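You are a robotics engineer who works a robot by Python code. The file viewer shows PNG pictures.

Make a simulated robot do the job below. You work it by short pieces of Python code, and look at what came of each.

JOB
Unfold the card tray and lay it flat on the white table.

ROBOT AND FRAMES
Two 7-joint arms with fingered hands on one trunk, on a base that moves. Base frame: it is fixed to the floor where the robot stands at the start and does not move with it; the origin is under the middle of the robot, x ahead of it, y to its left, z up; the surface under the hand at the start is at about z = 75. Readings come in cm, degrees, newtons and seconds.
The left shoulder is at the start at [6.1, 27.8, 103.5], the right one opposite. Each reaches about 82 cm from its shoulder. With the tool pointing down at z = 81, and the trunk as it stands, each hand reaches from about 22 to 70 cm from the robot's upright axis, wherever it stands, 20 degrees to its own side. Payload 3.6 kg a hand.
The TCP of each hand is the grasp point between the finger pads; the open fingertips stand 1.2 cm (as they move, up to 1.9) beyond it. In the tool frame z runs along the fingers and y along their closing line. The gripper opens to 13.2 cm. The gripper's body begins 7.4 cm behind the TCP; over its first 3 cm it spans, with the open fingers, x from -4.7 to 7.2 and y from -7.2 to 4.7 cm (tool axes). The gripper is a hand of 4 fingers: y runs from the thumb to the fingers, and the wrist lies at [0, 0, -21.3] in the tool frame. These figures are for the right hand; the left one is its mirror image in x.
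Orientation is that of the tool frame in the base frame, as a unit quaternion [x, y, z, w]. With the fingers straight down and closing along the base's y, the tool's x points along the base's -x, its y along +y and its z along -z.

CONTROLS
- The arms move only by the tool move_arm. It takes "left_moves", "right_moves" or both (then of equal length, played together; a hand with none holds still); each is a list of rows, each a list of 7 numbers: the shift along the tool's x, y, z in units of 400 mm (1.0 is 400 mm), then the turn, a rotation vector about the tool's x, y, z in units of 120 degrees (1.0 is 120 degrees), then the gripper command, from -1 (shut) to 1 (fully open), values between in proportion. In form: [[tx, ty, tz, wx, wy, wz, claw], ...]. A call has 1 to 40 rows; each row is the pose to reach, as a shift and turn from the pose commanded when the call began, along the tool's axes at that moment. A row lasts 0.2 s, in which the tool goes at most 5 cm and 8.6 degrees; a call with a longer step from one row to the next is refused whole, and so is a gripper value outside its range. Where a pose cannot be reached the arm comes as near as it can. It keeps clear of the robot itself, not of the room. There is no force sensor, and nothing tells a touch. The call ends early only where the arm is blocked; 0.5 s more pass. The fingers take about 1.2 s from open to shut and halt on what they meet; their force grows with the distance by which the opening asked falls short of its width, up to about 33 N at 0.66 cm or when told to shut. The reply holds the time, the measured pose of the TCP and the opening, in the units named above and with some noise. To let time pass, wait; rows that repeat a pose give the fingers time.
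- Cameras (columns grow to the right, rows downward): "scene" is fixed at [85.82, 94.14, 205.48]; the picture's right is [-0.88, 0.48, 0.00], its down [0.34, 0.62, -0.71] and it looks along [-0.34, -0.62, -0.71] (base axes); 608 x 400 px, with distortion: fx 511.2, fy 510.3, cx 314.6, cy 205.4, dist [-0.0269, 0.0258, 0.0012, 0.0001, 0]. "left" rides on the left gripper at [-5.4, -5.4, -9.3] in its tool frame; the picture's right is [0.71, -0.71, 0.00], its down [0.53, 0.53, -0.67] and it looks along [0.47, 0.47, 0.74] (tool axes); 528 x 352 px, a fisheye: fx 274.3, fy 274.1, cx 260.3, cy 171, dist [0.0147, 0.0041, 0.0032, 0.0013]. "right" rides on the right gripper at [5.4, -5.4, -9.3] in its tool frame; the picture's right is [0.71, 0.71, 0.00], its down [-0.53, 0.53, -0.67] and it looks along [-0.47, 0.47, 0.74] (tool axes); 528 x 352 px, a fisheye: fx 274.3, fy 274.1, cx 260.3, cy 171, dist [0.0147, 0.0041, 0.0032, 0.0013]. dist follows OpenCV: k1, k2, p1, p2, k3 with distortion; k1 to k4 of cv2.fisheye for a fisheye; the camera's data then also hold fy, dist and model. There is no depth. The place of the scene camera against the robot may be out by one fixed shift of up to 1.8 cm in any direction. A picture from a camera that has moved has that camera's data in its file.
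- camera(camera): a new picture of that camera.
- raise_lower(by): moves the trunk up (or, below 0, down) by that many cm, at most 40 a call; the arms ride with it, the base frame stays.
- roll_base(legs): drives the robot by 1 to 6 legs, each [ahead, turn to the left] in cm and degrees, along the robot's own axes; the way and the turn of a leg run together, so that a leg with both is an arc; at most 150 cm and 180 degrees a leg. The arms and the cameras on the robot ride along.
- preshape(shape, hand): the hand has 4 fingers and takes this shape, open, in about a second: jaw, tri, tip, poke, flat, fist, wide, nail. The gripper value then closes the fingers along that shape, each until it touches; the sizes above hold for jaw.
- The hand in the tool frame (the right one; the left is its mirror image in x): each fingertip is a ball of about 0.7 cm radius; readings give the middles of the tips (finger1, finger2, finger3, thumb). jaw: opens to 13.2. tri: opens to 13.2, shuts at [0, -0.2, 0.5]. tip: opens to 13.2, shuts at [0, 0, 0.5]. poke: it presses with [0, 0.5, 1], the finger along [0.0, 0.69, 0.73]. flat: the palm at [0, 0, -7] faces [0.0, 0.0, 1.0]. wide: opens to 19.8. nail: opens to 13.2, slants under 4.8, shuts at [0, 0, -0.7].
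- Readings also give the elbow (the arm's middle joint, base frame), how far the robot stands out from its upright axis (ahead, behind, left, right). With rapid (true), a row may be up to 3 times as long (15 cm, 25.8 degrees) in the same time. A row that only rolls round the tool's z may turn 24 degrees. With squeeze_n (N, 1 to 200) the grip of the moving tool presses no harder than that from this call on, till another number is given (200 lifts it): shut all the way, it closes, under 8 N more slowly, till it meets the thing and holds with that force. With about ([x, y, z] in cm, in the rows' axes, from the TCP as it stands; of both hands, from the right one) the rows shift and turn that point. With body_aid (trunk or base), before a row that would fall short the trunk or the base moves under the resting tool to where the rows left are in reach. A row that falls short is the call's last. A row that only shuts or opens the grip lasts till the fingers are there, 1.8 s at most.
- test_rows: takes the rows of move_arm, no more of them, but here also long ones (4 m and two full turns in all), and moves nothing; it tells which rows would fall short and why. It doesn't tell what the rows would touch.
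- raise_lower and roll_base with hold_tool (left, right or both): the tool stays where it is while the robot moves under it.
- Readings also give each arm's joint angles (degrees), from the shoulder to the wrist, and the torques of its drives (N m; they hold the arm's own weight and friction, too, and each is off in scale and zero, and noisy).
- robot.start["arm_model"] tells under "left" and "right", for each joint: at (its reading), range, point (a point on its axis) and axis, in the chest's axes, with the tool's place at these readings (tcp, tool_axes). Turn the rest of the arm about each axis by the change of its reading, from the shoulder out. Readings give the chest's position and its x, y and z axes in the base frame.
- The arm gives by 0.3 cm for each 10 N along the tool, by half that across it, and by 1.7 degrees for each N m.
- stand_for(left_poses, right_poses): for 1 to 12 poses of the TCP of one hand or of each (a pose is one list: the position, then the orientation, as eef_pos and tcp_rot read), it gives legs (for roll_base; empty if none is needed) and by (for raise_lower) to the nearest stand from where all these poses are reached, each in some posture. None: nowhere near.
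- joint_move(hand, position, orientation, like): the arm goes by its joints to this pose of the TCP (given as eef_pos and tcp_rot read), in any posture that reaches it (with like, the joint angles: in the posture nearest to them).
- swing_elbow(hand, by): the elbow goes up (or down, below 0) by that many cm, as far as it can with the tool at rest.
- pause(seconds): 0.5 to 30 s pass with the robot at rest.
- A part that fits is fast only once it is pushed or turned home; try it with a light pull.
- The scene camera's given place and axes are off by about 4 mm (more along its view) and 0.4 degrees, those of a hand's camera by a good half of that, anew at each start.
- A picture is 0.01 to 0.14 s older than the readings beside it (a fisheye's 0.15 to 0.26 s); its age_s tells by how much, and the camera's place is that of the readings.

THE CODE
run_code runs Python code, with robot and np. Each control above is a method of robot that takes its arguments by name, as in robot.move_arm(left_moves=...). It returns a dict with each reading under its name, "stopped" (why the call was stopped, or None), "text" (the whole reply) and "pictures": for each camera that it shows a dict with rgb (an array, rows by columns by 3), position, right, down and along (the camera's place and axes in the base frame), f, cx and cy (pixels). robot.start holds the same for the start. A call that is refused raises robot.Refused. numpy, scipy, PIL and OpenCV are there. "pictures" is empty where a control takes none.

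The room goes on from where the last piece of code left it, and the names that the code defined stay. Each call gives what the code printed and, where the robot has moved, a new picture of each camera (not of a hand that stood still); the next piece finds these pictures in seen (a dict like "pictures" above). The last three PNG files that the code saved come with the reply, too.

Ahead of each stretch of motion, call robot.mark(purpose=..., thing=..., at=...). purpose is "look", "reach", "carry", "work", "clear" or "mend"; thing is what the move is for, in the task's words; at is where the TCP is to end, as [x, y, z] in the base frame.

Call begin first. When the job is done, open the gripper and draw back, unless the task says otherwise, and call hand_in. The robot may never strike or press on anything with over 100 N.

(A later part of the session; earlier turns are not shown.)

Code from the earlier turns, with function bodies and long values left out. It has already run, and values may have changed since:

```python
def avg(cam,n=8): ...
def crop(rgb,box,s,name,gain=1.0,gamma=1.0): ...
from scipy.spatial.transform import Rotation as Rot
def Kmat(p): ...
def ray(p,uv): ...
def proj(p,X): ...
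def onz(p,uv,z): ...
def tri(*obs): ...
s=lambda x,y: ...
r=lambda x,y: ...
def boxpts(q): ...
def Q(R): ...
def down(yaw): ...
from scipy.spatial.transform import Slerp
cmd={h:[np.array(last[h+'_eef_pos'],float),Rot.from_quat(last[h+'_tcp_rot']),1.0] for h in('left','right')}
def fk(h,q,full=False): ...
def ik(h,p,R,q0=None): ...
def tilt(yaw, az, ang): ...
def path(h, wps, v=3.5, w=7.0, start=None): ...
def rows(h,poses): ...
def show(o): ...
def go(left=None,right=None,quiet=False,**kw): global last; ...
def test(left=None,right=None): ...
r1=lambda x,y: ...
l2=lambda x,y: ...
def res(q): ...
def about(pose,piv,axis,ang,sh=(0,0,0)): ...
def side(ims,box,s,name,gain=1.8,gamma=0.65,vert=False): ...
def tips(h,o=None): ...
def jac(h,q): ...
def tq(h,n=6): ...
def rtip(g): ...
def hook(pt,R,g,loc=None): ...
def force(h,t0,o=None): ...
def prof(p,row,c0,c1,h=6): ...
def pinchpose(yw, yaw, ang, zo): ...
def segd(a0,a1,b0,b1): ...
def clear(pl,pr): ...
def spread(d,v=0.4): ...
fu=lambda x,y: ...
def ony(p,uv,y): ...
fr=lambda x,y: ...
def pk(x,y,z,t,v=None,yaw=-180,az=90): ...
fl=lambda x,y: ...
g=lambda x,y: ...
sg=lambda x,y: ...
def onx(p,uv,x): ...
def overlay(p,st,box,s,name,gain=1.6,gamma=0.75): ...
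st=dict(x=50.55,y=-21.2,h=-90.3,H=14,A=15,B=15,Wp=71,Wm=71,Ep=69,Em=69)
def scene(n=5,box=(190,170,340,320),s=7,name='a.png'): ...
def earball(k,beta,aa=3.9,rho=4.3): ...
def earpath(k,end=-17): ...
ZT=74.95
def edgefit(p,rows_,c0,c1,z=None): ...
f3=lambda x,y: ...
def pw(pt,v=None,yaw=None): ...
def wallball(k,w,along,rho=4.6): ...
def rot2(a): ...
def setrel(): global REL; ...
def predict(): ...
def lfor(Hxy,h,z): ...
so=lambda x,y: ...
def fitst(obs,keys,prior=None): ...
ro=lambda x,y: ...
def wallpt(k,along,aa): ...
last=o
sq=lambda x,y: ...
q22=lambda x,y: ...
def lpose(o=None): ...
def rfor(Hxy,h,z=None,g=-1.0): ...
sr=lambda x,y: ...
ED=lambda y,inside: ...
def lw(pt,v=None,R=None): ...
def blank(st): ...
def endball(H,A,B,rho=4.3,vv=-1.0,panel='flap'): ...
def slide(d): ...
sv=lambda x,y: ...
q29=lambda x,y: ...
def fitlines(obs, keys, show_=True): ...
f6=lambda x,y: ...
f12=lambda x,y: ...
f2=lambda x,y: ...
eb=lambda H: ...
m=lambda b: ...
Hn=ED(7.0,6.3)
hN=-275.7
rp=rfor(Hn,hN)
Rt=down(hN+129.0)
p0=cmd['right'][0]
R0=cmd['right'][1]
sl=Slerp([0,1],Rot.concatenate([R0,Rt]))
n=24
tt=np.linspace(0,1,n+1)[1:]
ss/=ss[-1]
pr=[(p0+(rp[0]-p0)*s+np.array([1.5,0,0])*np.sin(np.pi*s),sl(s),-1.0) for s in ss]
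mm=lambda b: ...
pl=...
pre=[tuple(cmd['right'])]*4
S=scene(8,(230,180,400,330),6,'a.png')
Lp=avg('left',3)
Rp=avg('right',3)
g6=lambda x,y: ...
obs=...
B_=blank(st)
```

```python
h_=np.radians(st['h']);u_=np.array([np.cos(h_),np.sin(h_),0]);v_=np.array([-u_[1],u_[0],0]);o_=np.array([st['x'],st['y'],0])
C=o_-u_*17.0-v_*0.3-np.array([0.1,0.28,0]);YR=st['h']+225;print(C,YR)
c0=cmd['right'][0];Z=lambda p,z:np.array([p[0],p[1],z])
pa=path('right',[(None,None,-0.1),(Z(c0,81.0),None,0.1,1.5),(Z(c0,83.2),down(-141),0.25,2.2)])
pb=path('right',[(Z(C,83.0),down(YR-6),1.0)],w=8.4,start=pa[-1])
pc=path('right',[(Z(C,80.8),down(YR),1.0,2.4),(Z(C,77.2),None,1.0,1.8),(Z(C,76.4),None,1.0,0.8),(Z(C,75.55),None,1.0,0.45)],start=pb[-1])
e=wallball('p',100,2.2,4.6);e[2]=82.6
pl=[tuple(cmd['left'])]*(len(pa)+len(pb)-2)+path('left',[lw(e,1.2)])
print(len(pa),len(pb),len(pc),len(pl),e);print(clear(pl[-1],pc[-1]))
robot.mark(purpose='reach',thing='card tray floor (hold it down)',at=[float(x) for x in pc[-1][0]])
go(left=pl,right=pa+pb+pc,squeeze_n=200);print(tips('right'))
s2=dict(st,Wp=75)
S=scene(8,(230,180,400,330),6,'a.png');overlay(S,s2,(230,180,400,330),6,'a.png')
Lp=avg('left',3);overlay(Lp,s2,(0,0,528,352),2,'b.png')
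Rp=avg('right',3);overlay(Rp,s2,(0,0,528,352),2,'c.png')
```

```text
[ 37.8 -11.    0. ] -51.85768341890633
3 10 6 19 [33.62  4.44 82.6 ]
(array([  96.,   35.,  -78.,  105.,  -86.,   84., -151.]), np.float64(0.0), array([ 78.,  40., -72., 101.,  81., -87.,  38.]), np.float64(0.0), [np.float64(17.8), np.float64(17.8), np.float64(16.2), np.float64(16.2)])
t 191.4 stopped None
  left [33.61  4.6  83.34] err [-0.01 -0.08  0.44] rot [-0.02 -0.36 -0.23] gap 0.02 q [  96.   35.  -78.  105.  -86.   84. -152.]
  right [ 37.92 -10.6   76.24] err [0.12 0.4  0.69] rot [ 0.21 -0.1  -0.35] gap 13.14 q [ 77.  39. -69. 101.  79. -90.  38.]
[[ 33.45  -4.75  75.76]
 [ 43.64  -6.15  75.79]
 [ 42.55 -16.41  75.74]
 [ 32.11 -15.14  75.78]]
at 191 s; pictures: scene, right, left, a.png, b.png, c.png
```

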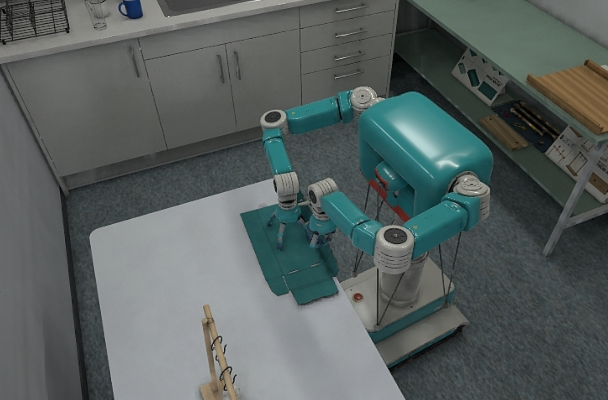

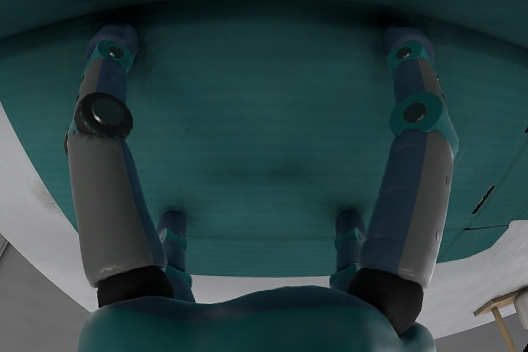

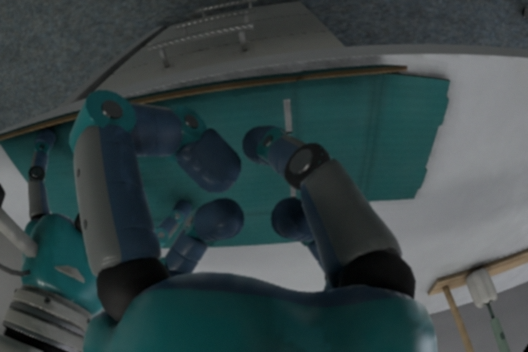

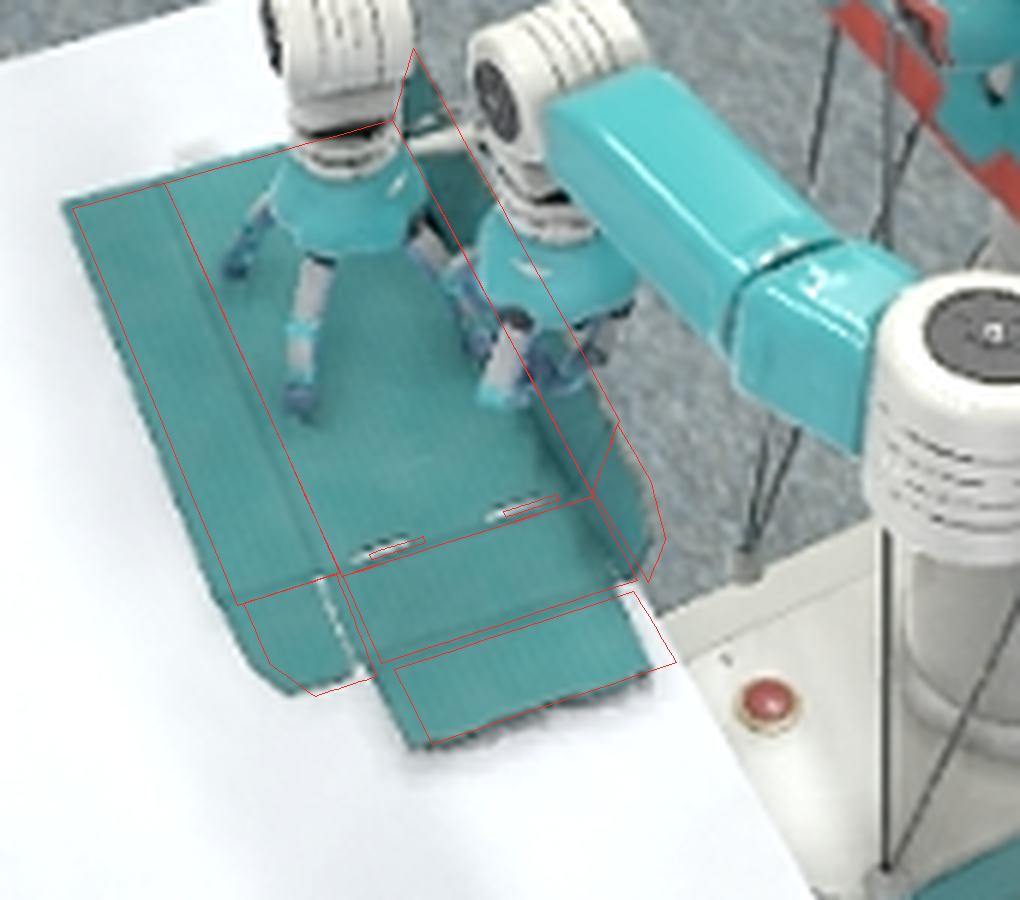

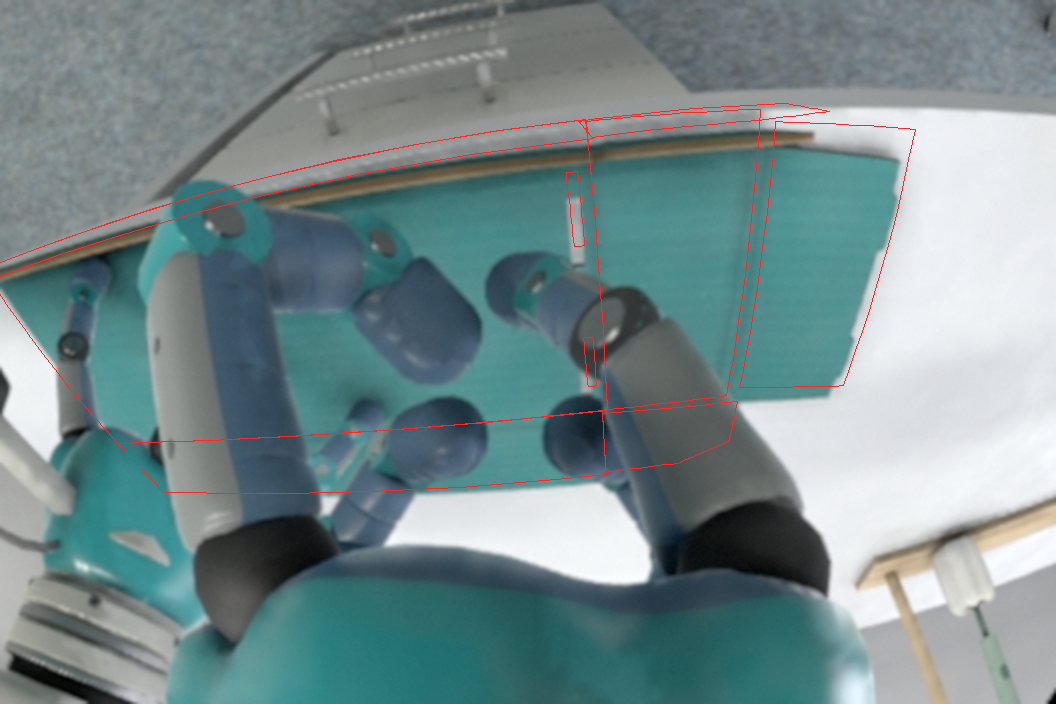

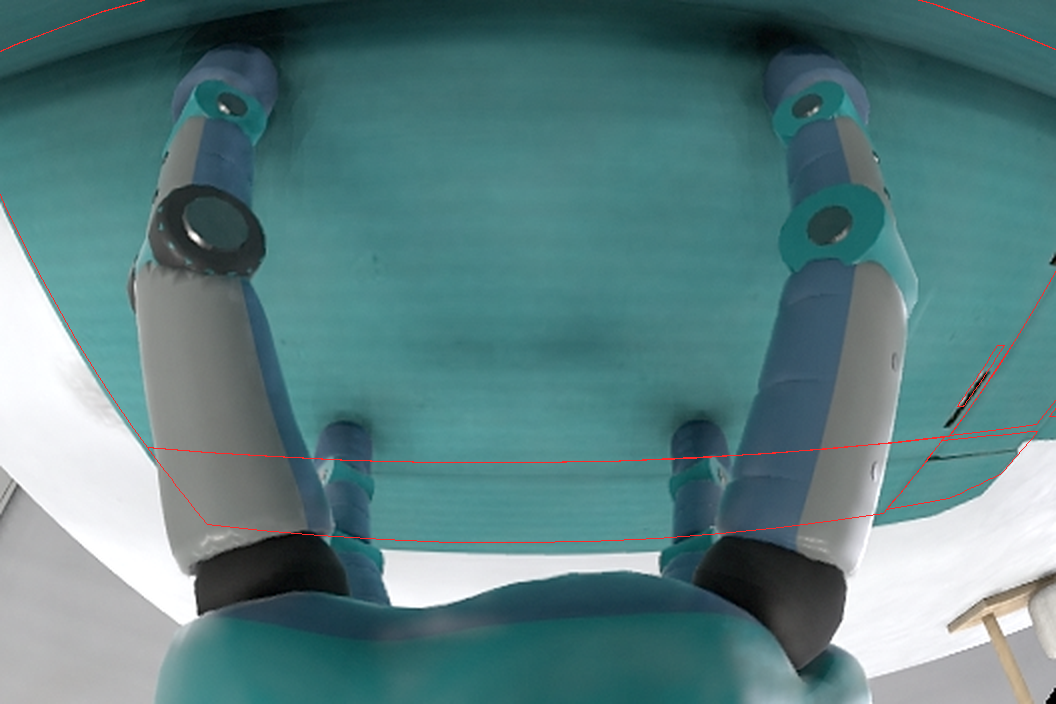

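```python
st.update(Wp=78)
obs=[(S,'wallm',2,g6(61,203)),(S,'flap',2,g6(412,749)),(Lp,'flap',3,f2(898,159)),(Lp,'flap',2,f2(829,395)),(Lp,'earp',3,f2(813,136)),(Lp,'wallp',(1,2),f2(320,203)),(Lp,'wallp',(1,2),f2(100,248)),(Lp,'wallp',(1,2),f2(560,160)),(Lp,'wallm',(1,2),f2(480,491)),(Rp,'wallm',(1,2),f2(530,553)),(Rp,'floor',(0,3),f2(200,33)),(Rp,'floor',(0,3),f2(900,50))]
st.update(fitlines(obs[:-2],['x','y','h','B','Wp','Ep']))
B_=blank(st)
for nm,q in(('crease far',B_['floor'][3]),('crease H',B_['floor'][0])):print(nm,q,'beyond',(32.3+0.1*q[1]-q[0])*0.995)
for p,uv in((Lp,f2(850,109)),(Lp,f2(1000,110)),(Lp,f2(600,124)),(Lp,f2(400,158))):
    q=onz(p,uv,ZT);print(q,'edge diff',q[0]-(32.3+0.1*q[1]))
overlay(Lp,st,(0,0,528,352),2,'b.png');overlay(Rp,st,(0,0,528,352),2,'c.png');crop(Lp['rgb'],(130,30,480,130),3,'a.png',1.6,0.7)
```

```text
{'x': 40.62, 'y': 5.63, 'h': -277.56, 'B': 4.8, 'Wp': 69.84, 'Ep': -1.68} [-0.3  0.4 -0.9 -0.2 -0.1 -1.7 -1.   1.6  0.8 -0.1 -2.2  1.6  1.   1.8 -0.5]
crease far [ 29.37 -24.35  75.2 ] beyond 0.48823851432149595
crease H [33.48  6.58 75.2 ] beyond -0.5206311005898856
[33.79 16.68 74.95] edge diff -0.1760933951538064
[34.45 24.25 74.95] edge diff -0.2725864786839196
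[32.82  7.49 74.95] edge diff -0.2271461423279746
[32.18  0.61 74.95] edge diff -0.1778018699783388
at 191 s; pictures: b.png, c.png, a.png
```

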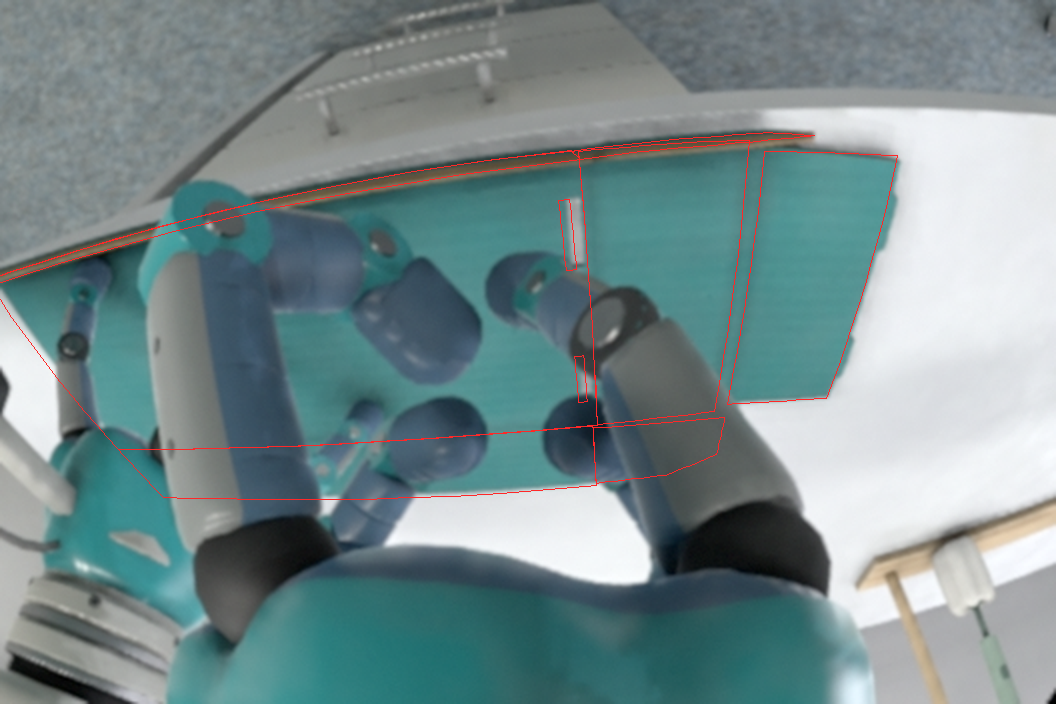

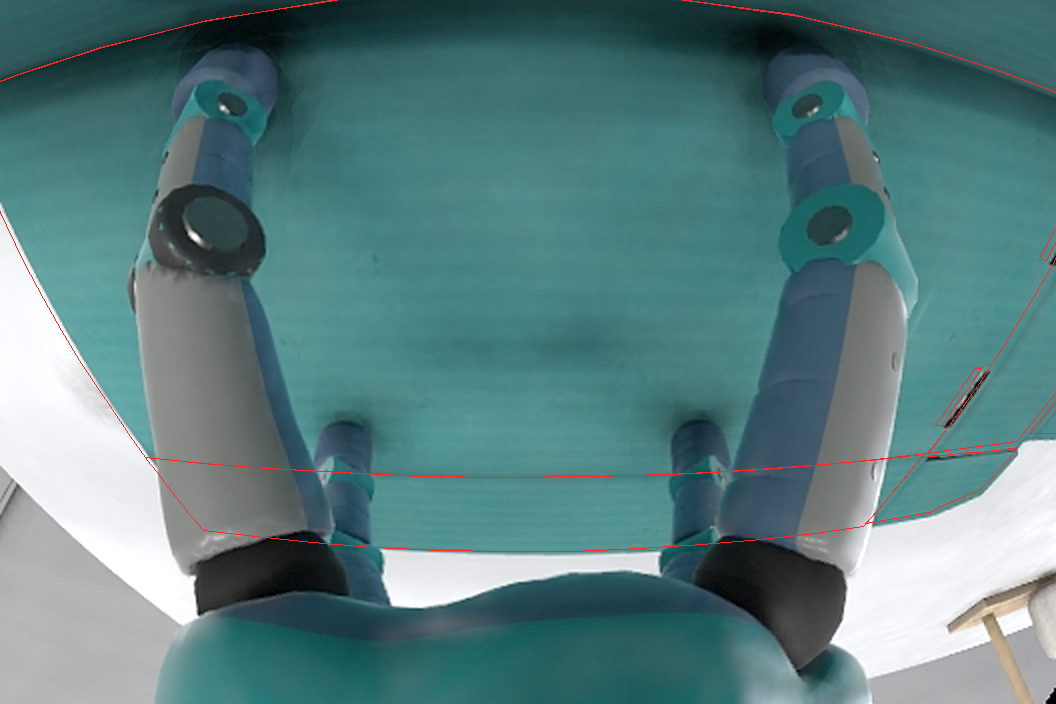

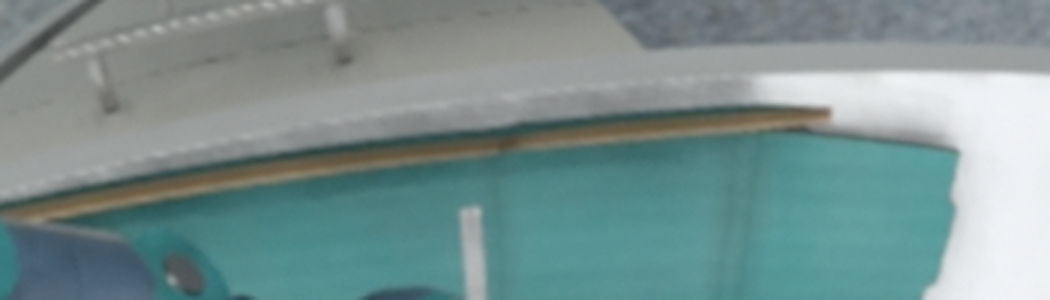

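```python
h_=np.radians(st['h']);u_=np.array([np.cos(h_),np.sin(h_),0]);v_=np.array([-u_[1],u_[0],0])
c0=cmd['right'][0].copy();m0=np.array(last['right_eef_pos']);tr0=np.array(last['right_joint torques'])
pr=path('right',[(c0+v_*1.6,None,None,0.35)])
st['x']+=v_[0]*1.3;st['y']+=v_[1]*1.3
e=wallball('p',85,2.0,4.7);print(e)
e1=e.copy();e1[2]=82.0
pl=path('left',[lw(e1,0.6),lw(e,1.1)])
robot.mark(purpose='work',thing='card tray (crease over the table edge)',at=[float(x) for x in pr[-1][0]])
go(left=pl,right=pr);print(np.array(last['right_eef_pos'])-m0,force('right',tr0),tips('right'))
S=scene(6,(230,180,400,330),6,'a.png');overlay(S,st,(230,180,400,330),6,'a.png')
Lp=avg('left',3);overlay(Lp,st,(0,0,528,352),2,'b.png')
Rp=avg('right',3);overlay(Rp,st,(0,0,528,352),2,'c.png')
```

```text
[32.14  4.49 79.94]
t 192.9 stopped None
  left [32.17  4.5  80.7 ] err [ 0.03 -0.23  0.46] rot [-0.05 -0.25 -0.23] gap 0.02 q [  94.   35.  -80.  108.  -89.   82. -148.]
  right [ 36.59 -10.42  76.4 ] err [0.38 0.37 0.85] rot [-0.1   0.05 -0.2 ] gap 13.15 q [ 76.  39. -69. 104.  79. -91.  41.]
[-1.33  0.18  0.16] [-8.01 -0.97  0.18] [[ 32.06  -4.67  75.95]
 [ 42.3   -5.95  75.91]
 [ 41.04 -16.09  75.85]
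 [ 30.92 -14.79  75.86]]
at 193 s; pictures: scene, right, left, a.png, b.png, c.png
```

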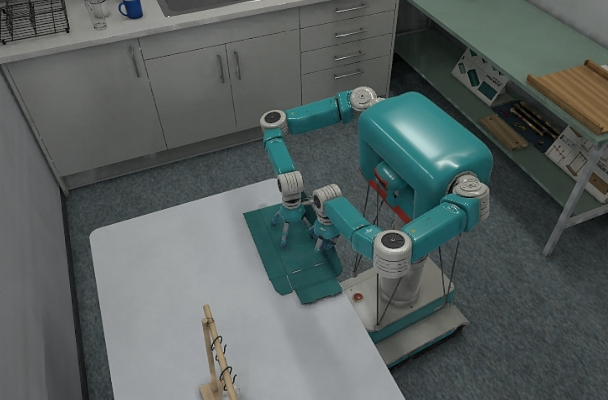

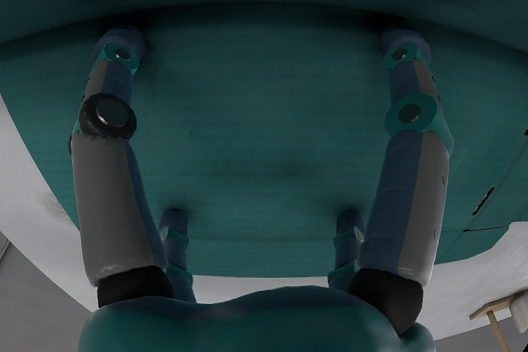

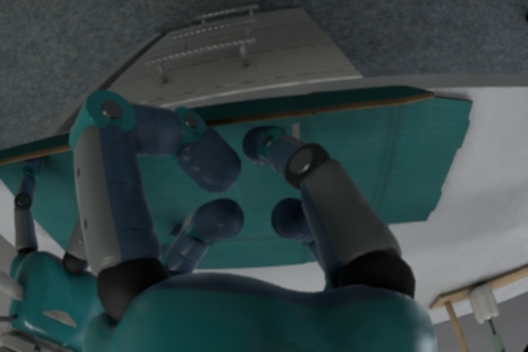

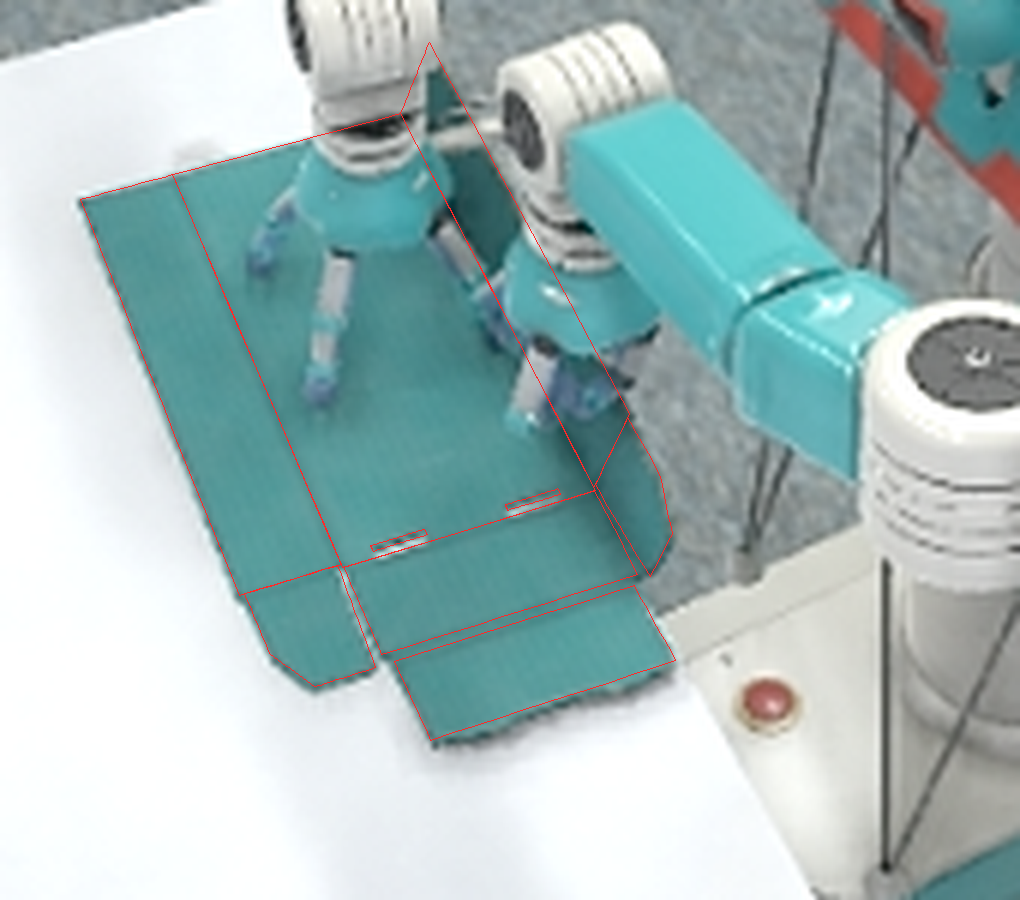

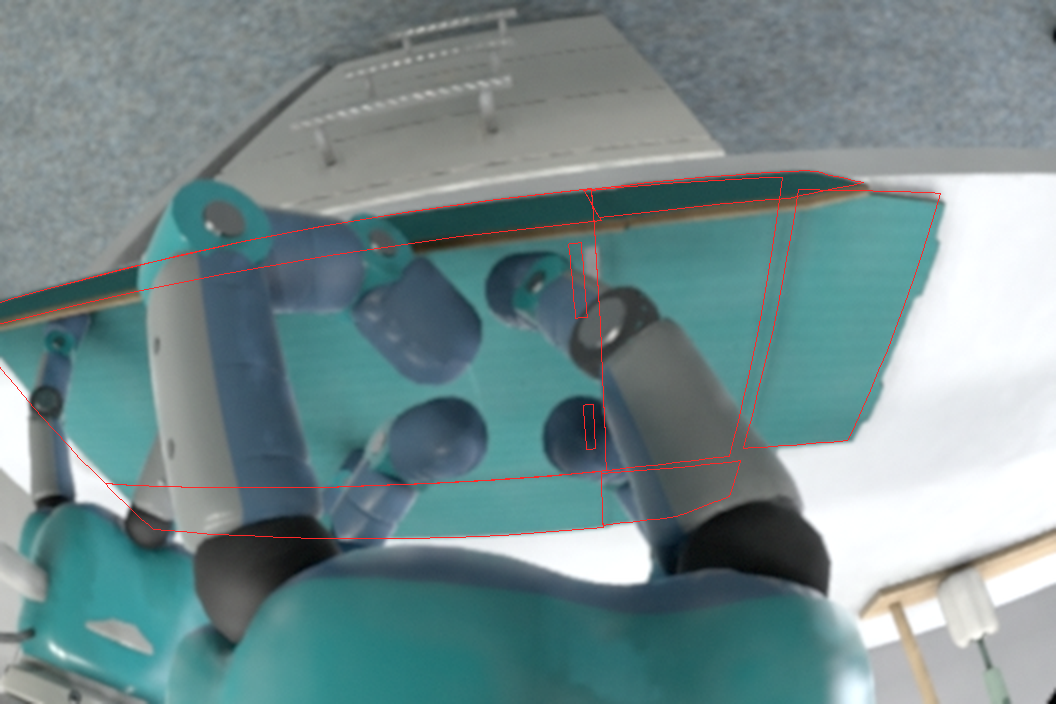

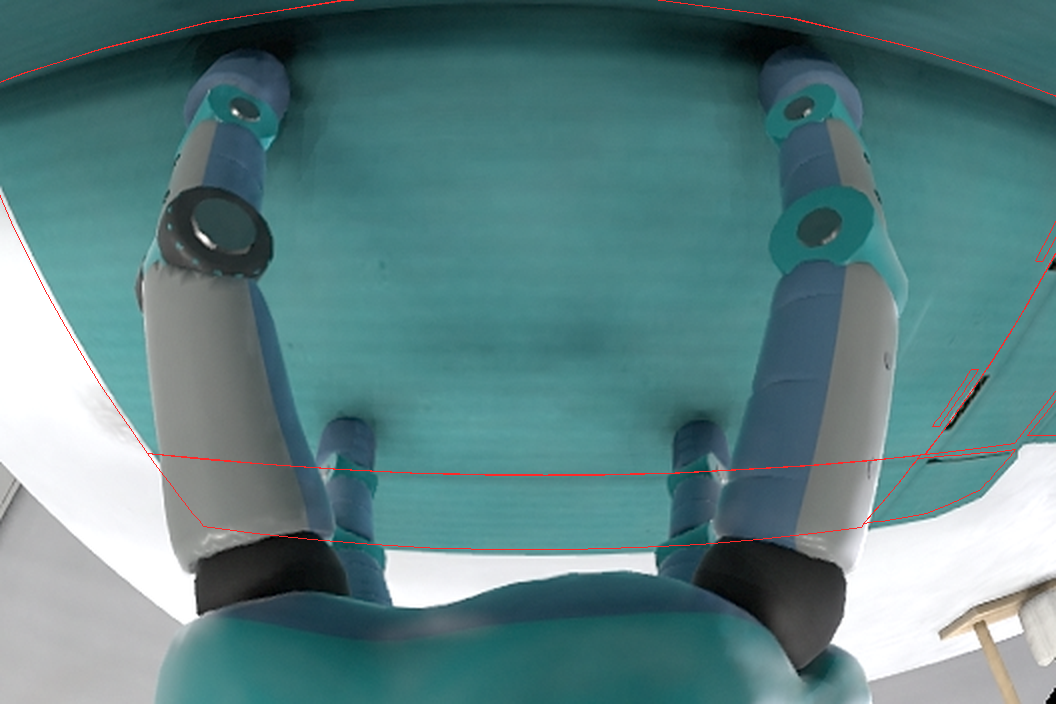

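```python
st['x']+=0.1;st['y']+=0.15
wb=lambda w:wallball('p',w,2.2,4.6)
wps=[lw(wb(w),v) for w,v in((72,1.1),(58,1.2),(44,1.2),(30,1.2),(16,1.2),(3,1.1))]+[lw(wb(-8)-np.array([0,0,.1]),1.1),lw(wb(-16)-np.array([0,0,.2]),0.8)]
pr=path('right',[(cmd['right'][0]-v_*0.2,None,None)])
robot.mark(purpose='work',thing='card tray side wall',at=[float(x) for x in wps[-1][0]])
go(left=path('left',wps),right=pr);print(tips('left')[3],wb(-16))
s2=dict(st,Wp=-16)
S=scene(6,(230,180,400,330),6,'a.png');overlay(S,s2,(230,180,400,330),6,'a.png')
Lp=avg('left',3);overlay(Lp,s2,(0,0,528,352),2,'b.png')
Rp=avg('right',3);overlay(Rp,s2,(0,0,528,352),2,'c.png')
```

```text
t 195.0 stopped None
  left [27.49  4.97 75.2 ] err [ 0.08 -0.35  0.53] rot [-0.05 -0.25 -0.23] gap 0.02 q [  89.   33.  -85.  116.  -98.   78. -139.]
  right [ 36.6  -10.38  76.39] err [0.19 0.44 0.84] rot [ 0.21 -0.1  -0.09] gap 13.06 q [ 76.  39. -69. 104.  79. -90.  41.]
[27.47  4.98 74.58] [27.41  5.08 74.57]
at 195 s; pictures: scene, left, a.png, b.png, c.png
```

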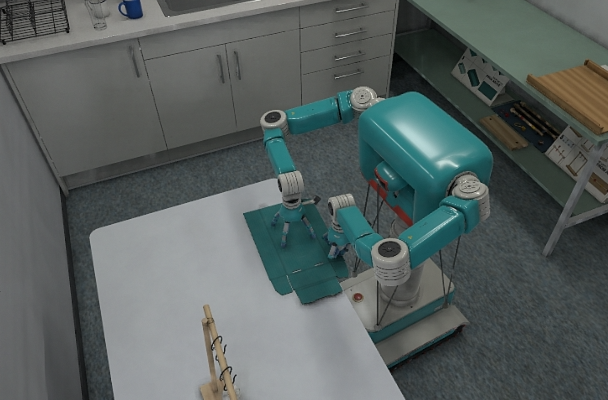

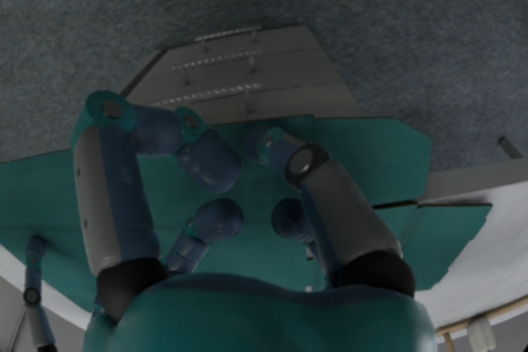

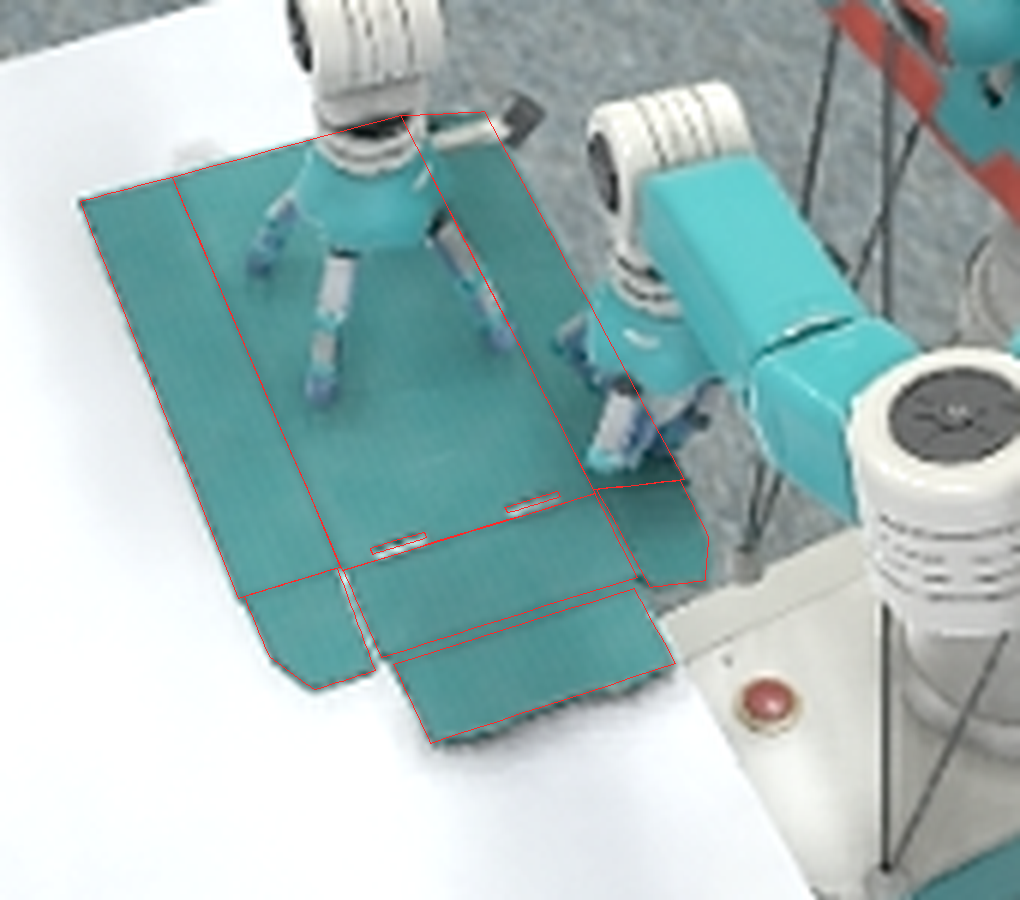

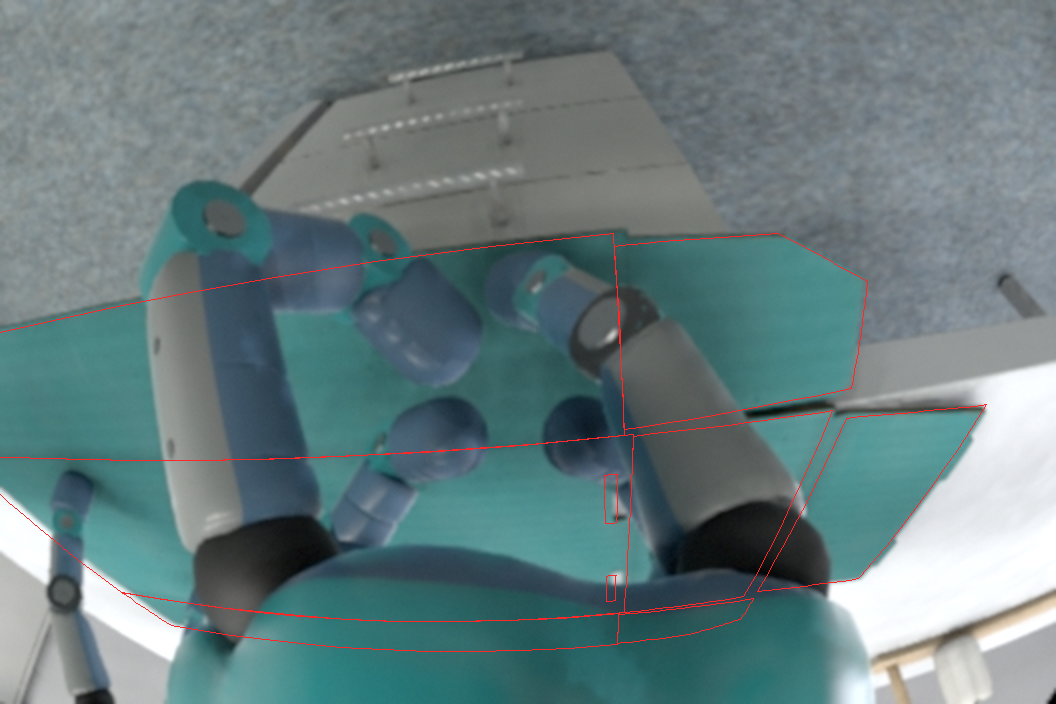

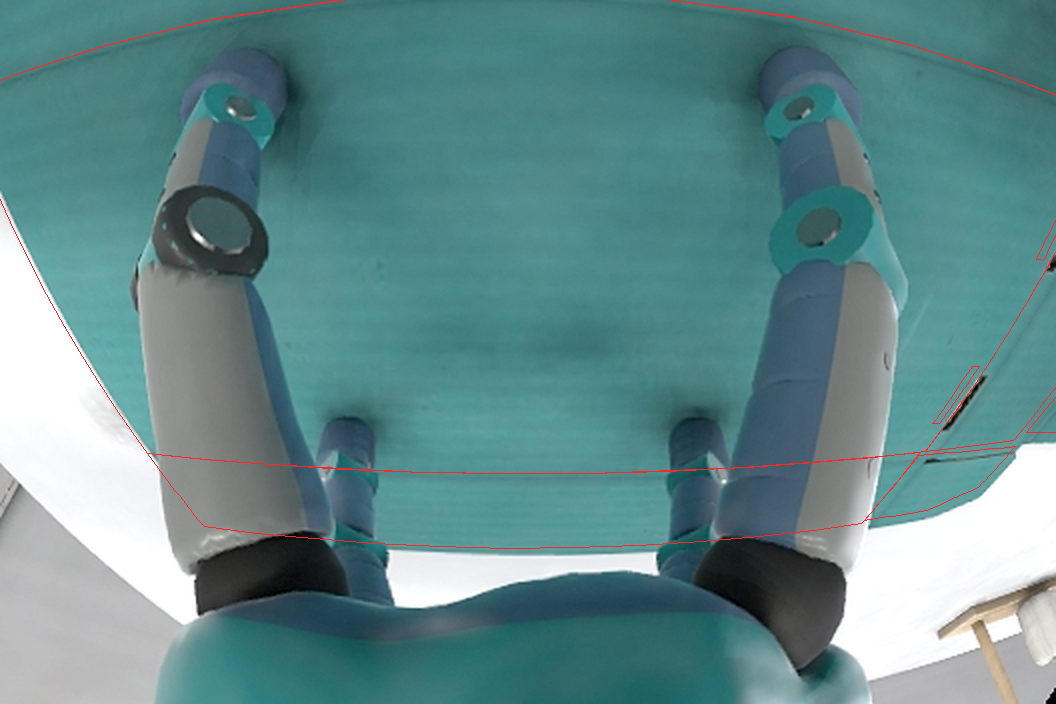

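```python
e=wb(0)+np.array([0,0.5,2.6])
wps=[lw(wb(0),1.2),lw(e,1.4)]
robot.mark(purpose='clear',thing='card tray side wall',at=[float(x) for x in wps[-1][0]])
go(left=path('left',wps))
st.update(Wp=0)
S=scene(8,(230,180,400,330),6,'a.png');overlay(S,st,(230,180,400,330),6,'a.png')
Lp=avg('left',4);overlay(Lp,st,(0,0,528,352),2,'b.png');crop(Lp['rgb'],(280,70,500,230),5,'c.png',1.6,0.7)
```

```text
t 196.3 stopped None
  left [27.39  5.68 79.31] err [-0.02 -0.14  0.55] rot [-0.16 -0.28 -0.34] gap 0.02 q [  92.   36.  -82.  118.  -92.   81. -139.]
  right [ 36.69 -10.31  76.31] err [0.28 0.51 0.76] rot [-0.05 -0.1  -0.2 ] gap 13.19 q [ 76.  38. -69. 103.  79. -91.  41.]
at 196 s; pictures: scene, left, a.png, b.png, c.png
```

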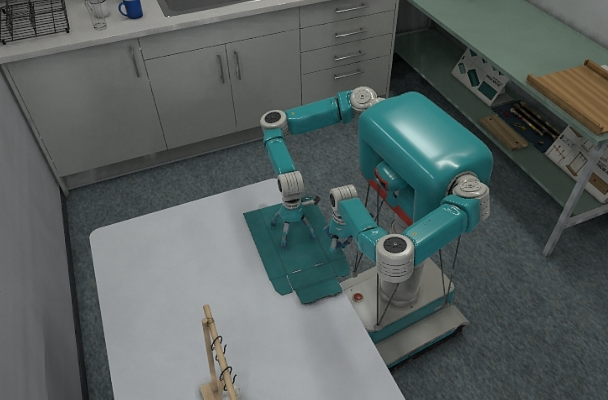

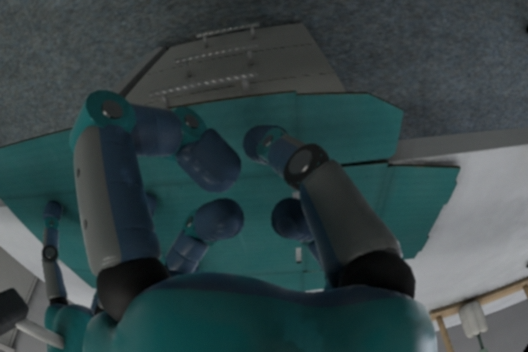

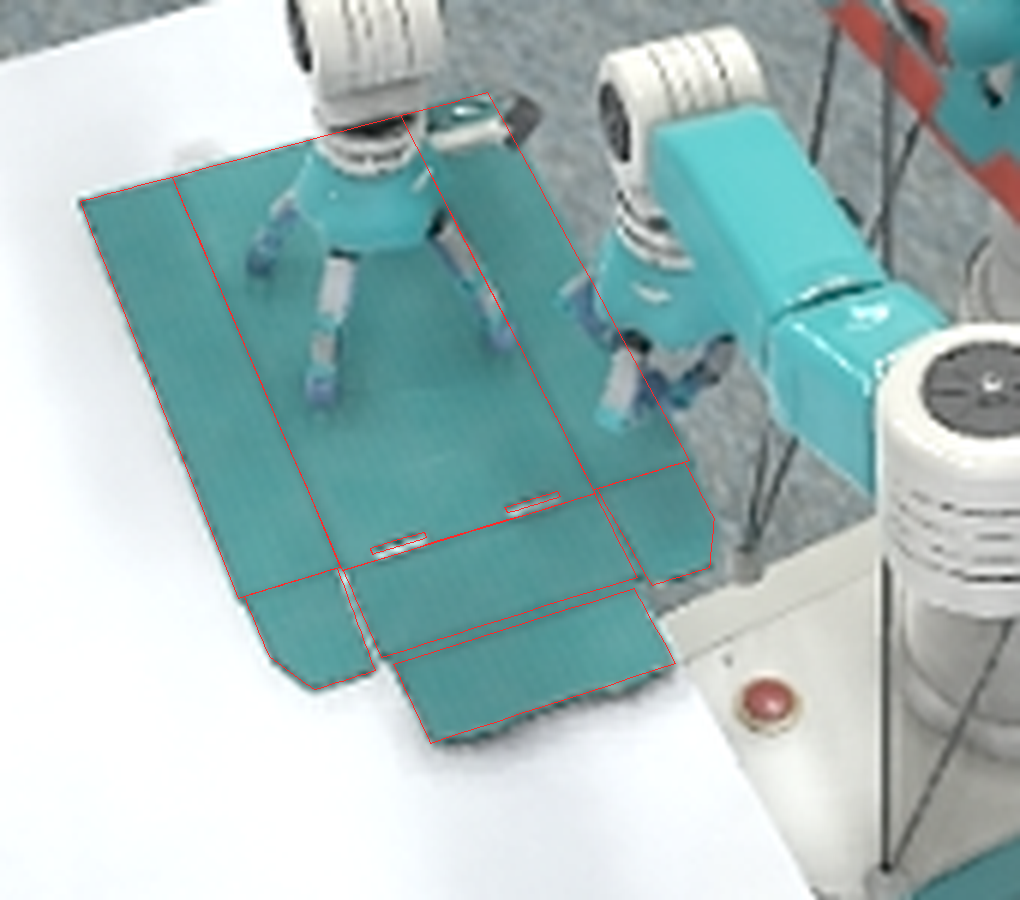

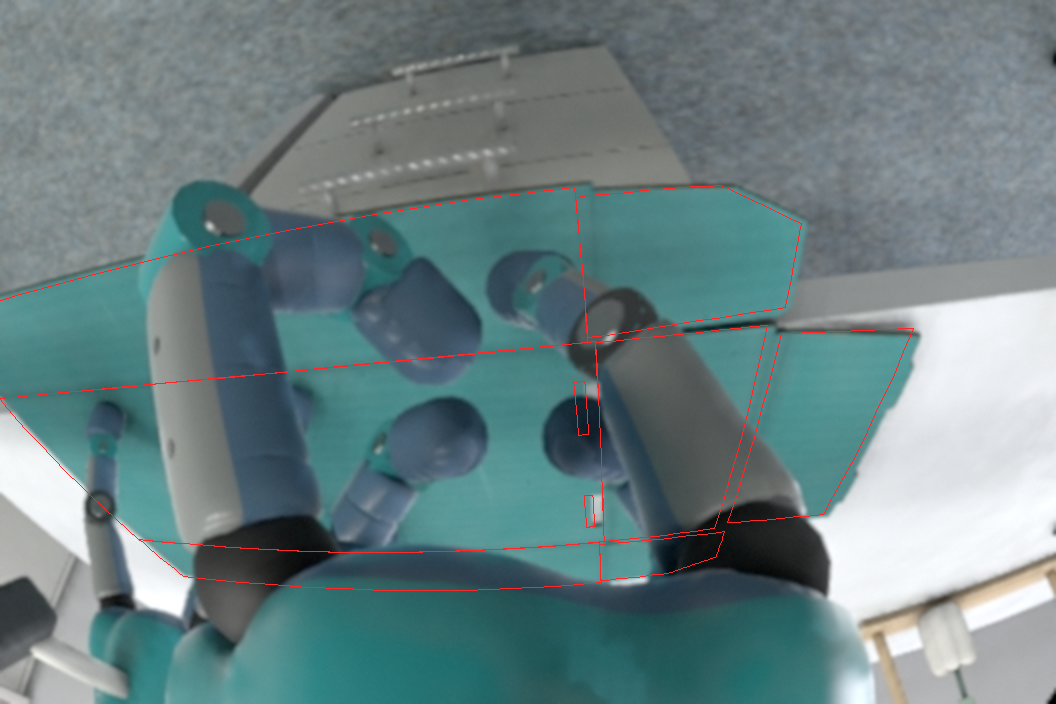

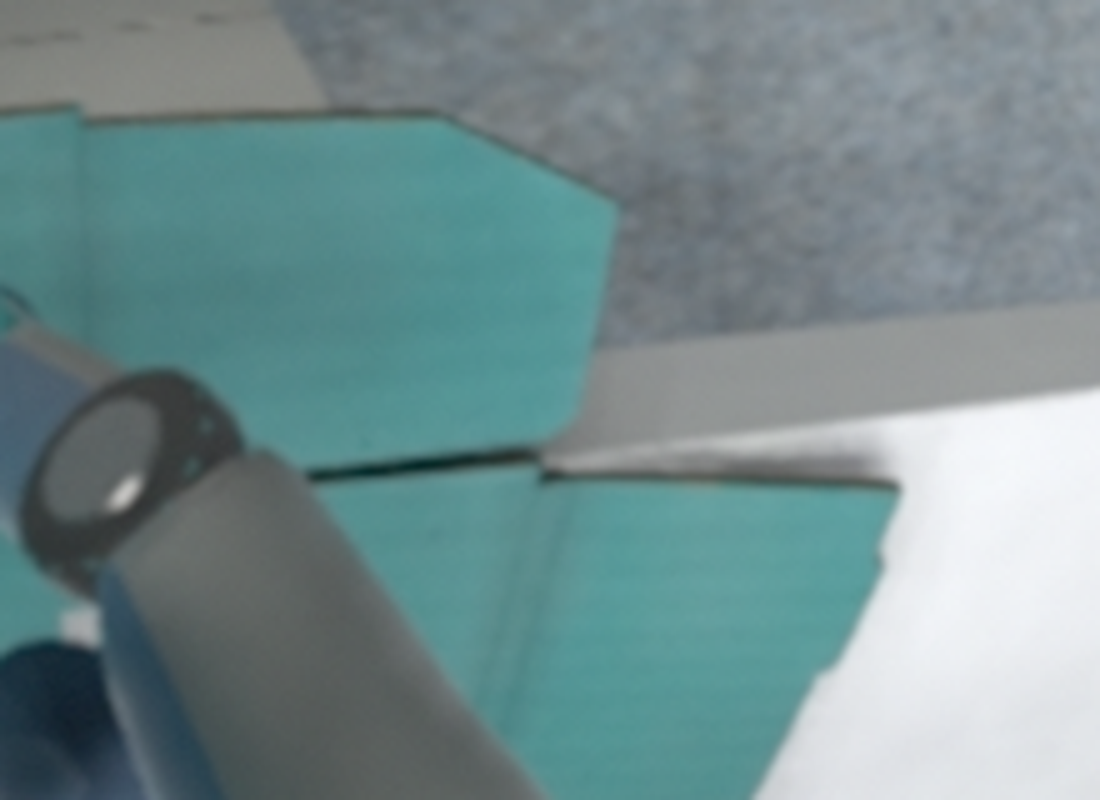

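```python
tip=blank(st)['earp'][4][:2];c0=cmd['right'][0].copy();R0=cmd['right'][1];m0=np.array(last['right_eef_pos'])
def about_tip(a,dx):
    p=c0.copy();p[:2]=tip+rot2(a)@(c0[:2]-tip)+dx*np.array([0.995,-0.0995]);return (p,Rot.from_euler('z',a,degrees=True)*R0,1.0)
pr=[about_tip(a,d) for a,d in((0.8,0),(2.0,0),(3.3,0),(4.6,0.05),(5.6,0.3),(6,0.9),(6,1.7),(6,2.7),(6,3.9),(6,5.2),(6,6.5),(6,7.7),(6,8.6),(6,9.2),(6,9.4))]
print(tip,pr[-1][0]-c0)
pl=path('left',[(cmd['left'][0]+np.array([0,1.5,3]),None,None,1.7),(np.array([27.0,21.0,90.0]),down(-150),None,2.0)])
robot.mark(purpose='carry',thing='card tray (flat blank onto the table)',at=[float(x) for x in pr[-1][0]])
go(left=pl,right=pr)
d=np.array(last['right_eef_pos'])-m0;print(d)
q=m0[:2]+d[:2]+rot2(6)@(np.array([st['x'],st['y']])-m0[:2]);st.update(x=q[0],y=q[1],h=st['h']+6,Ep=0)
S=scene(8,(200,180,370,330),6,'a.png');overlay(S,st,(200,180,370,330),6,'a.png')
Lp=avg('left',4);overlay(Lp,st,(0,0,528,352),2,'b.png')
Rp=avg('right',3);overlay(Rp,st,(0,0,528,352),2,'c.png')
```

```text
[32.67 13.56] [11.88 -0.41  0.  ]
t 200.5 stopped None
  left [27.04 20.87 90.35] err [ 0.04 -0.13  0.35] rot [-0.08 -0.14 -0.2 ] gap 0.02 q [  95.   71.  -70.  133.  -74.   87. -157.]
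  right [ 48.32 -10.78  76.33] err [0.03 0.45 0.78] rot [-0.17  0.19 -0.15] gap 13.07 q [ 81.  30. -68.  70.  80. -89.  12.]
[11.63 -0.47  0.02]
at 201 s; pictures: scene, right, left, a.png, b.png, c.png
```

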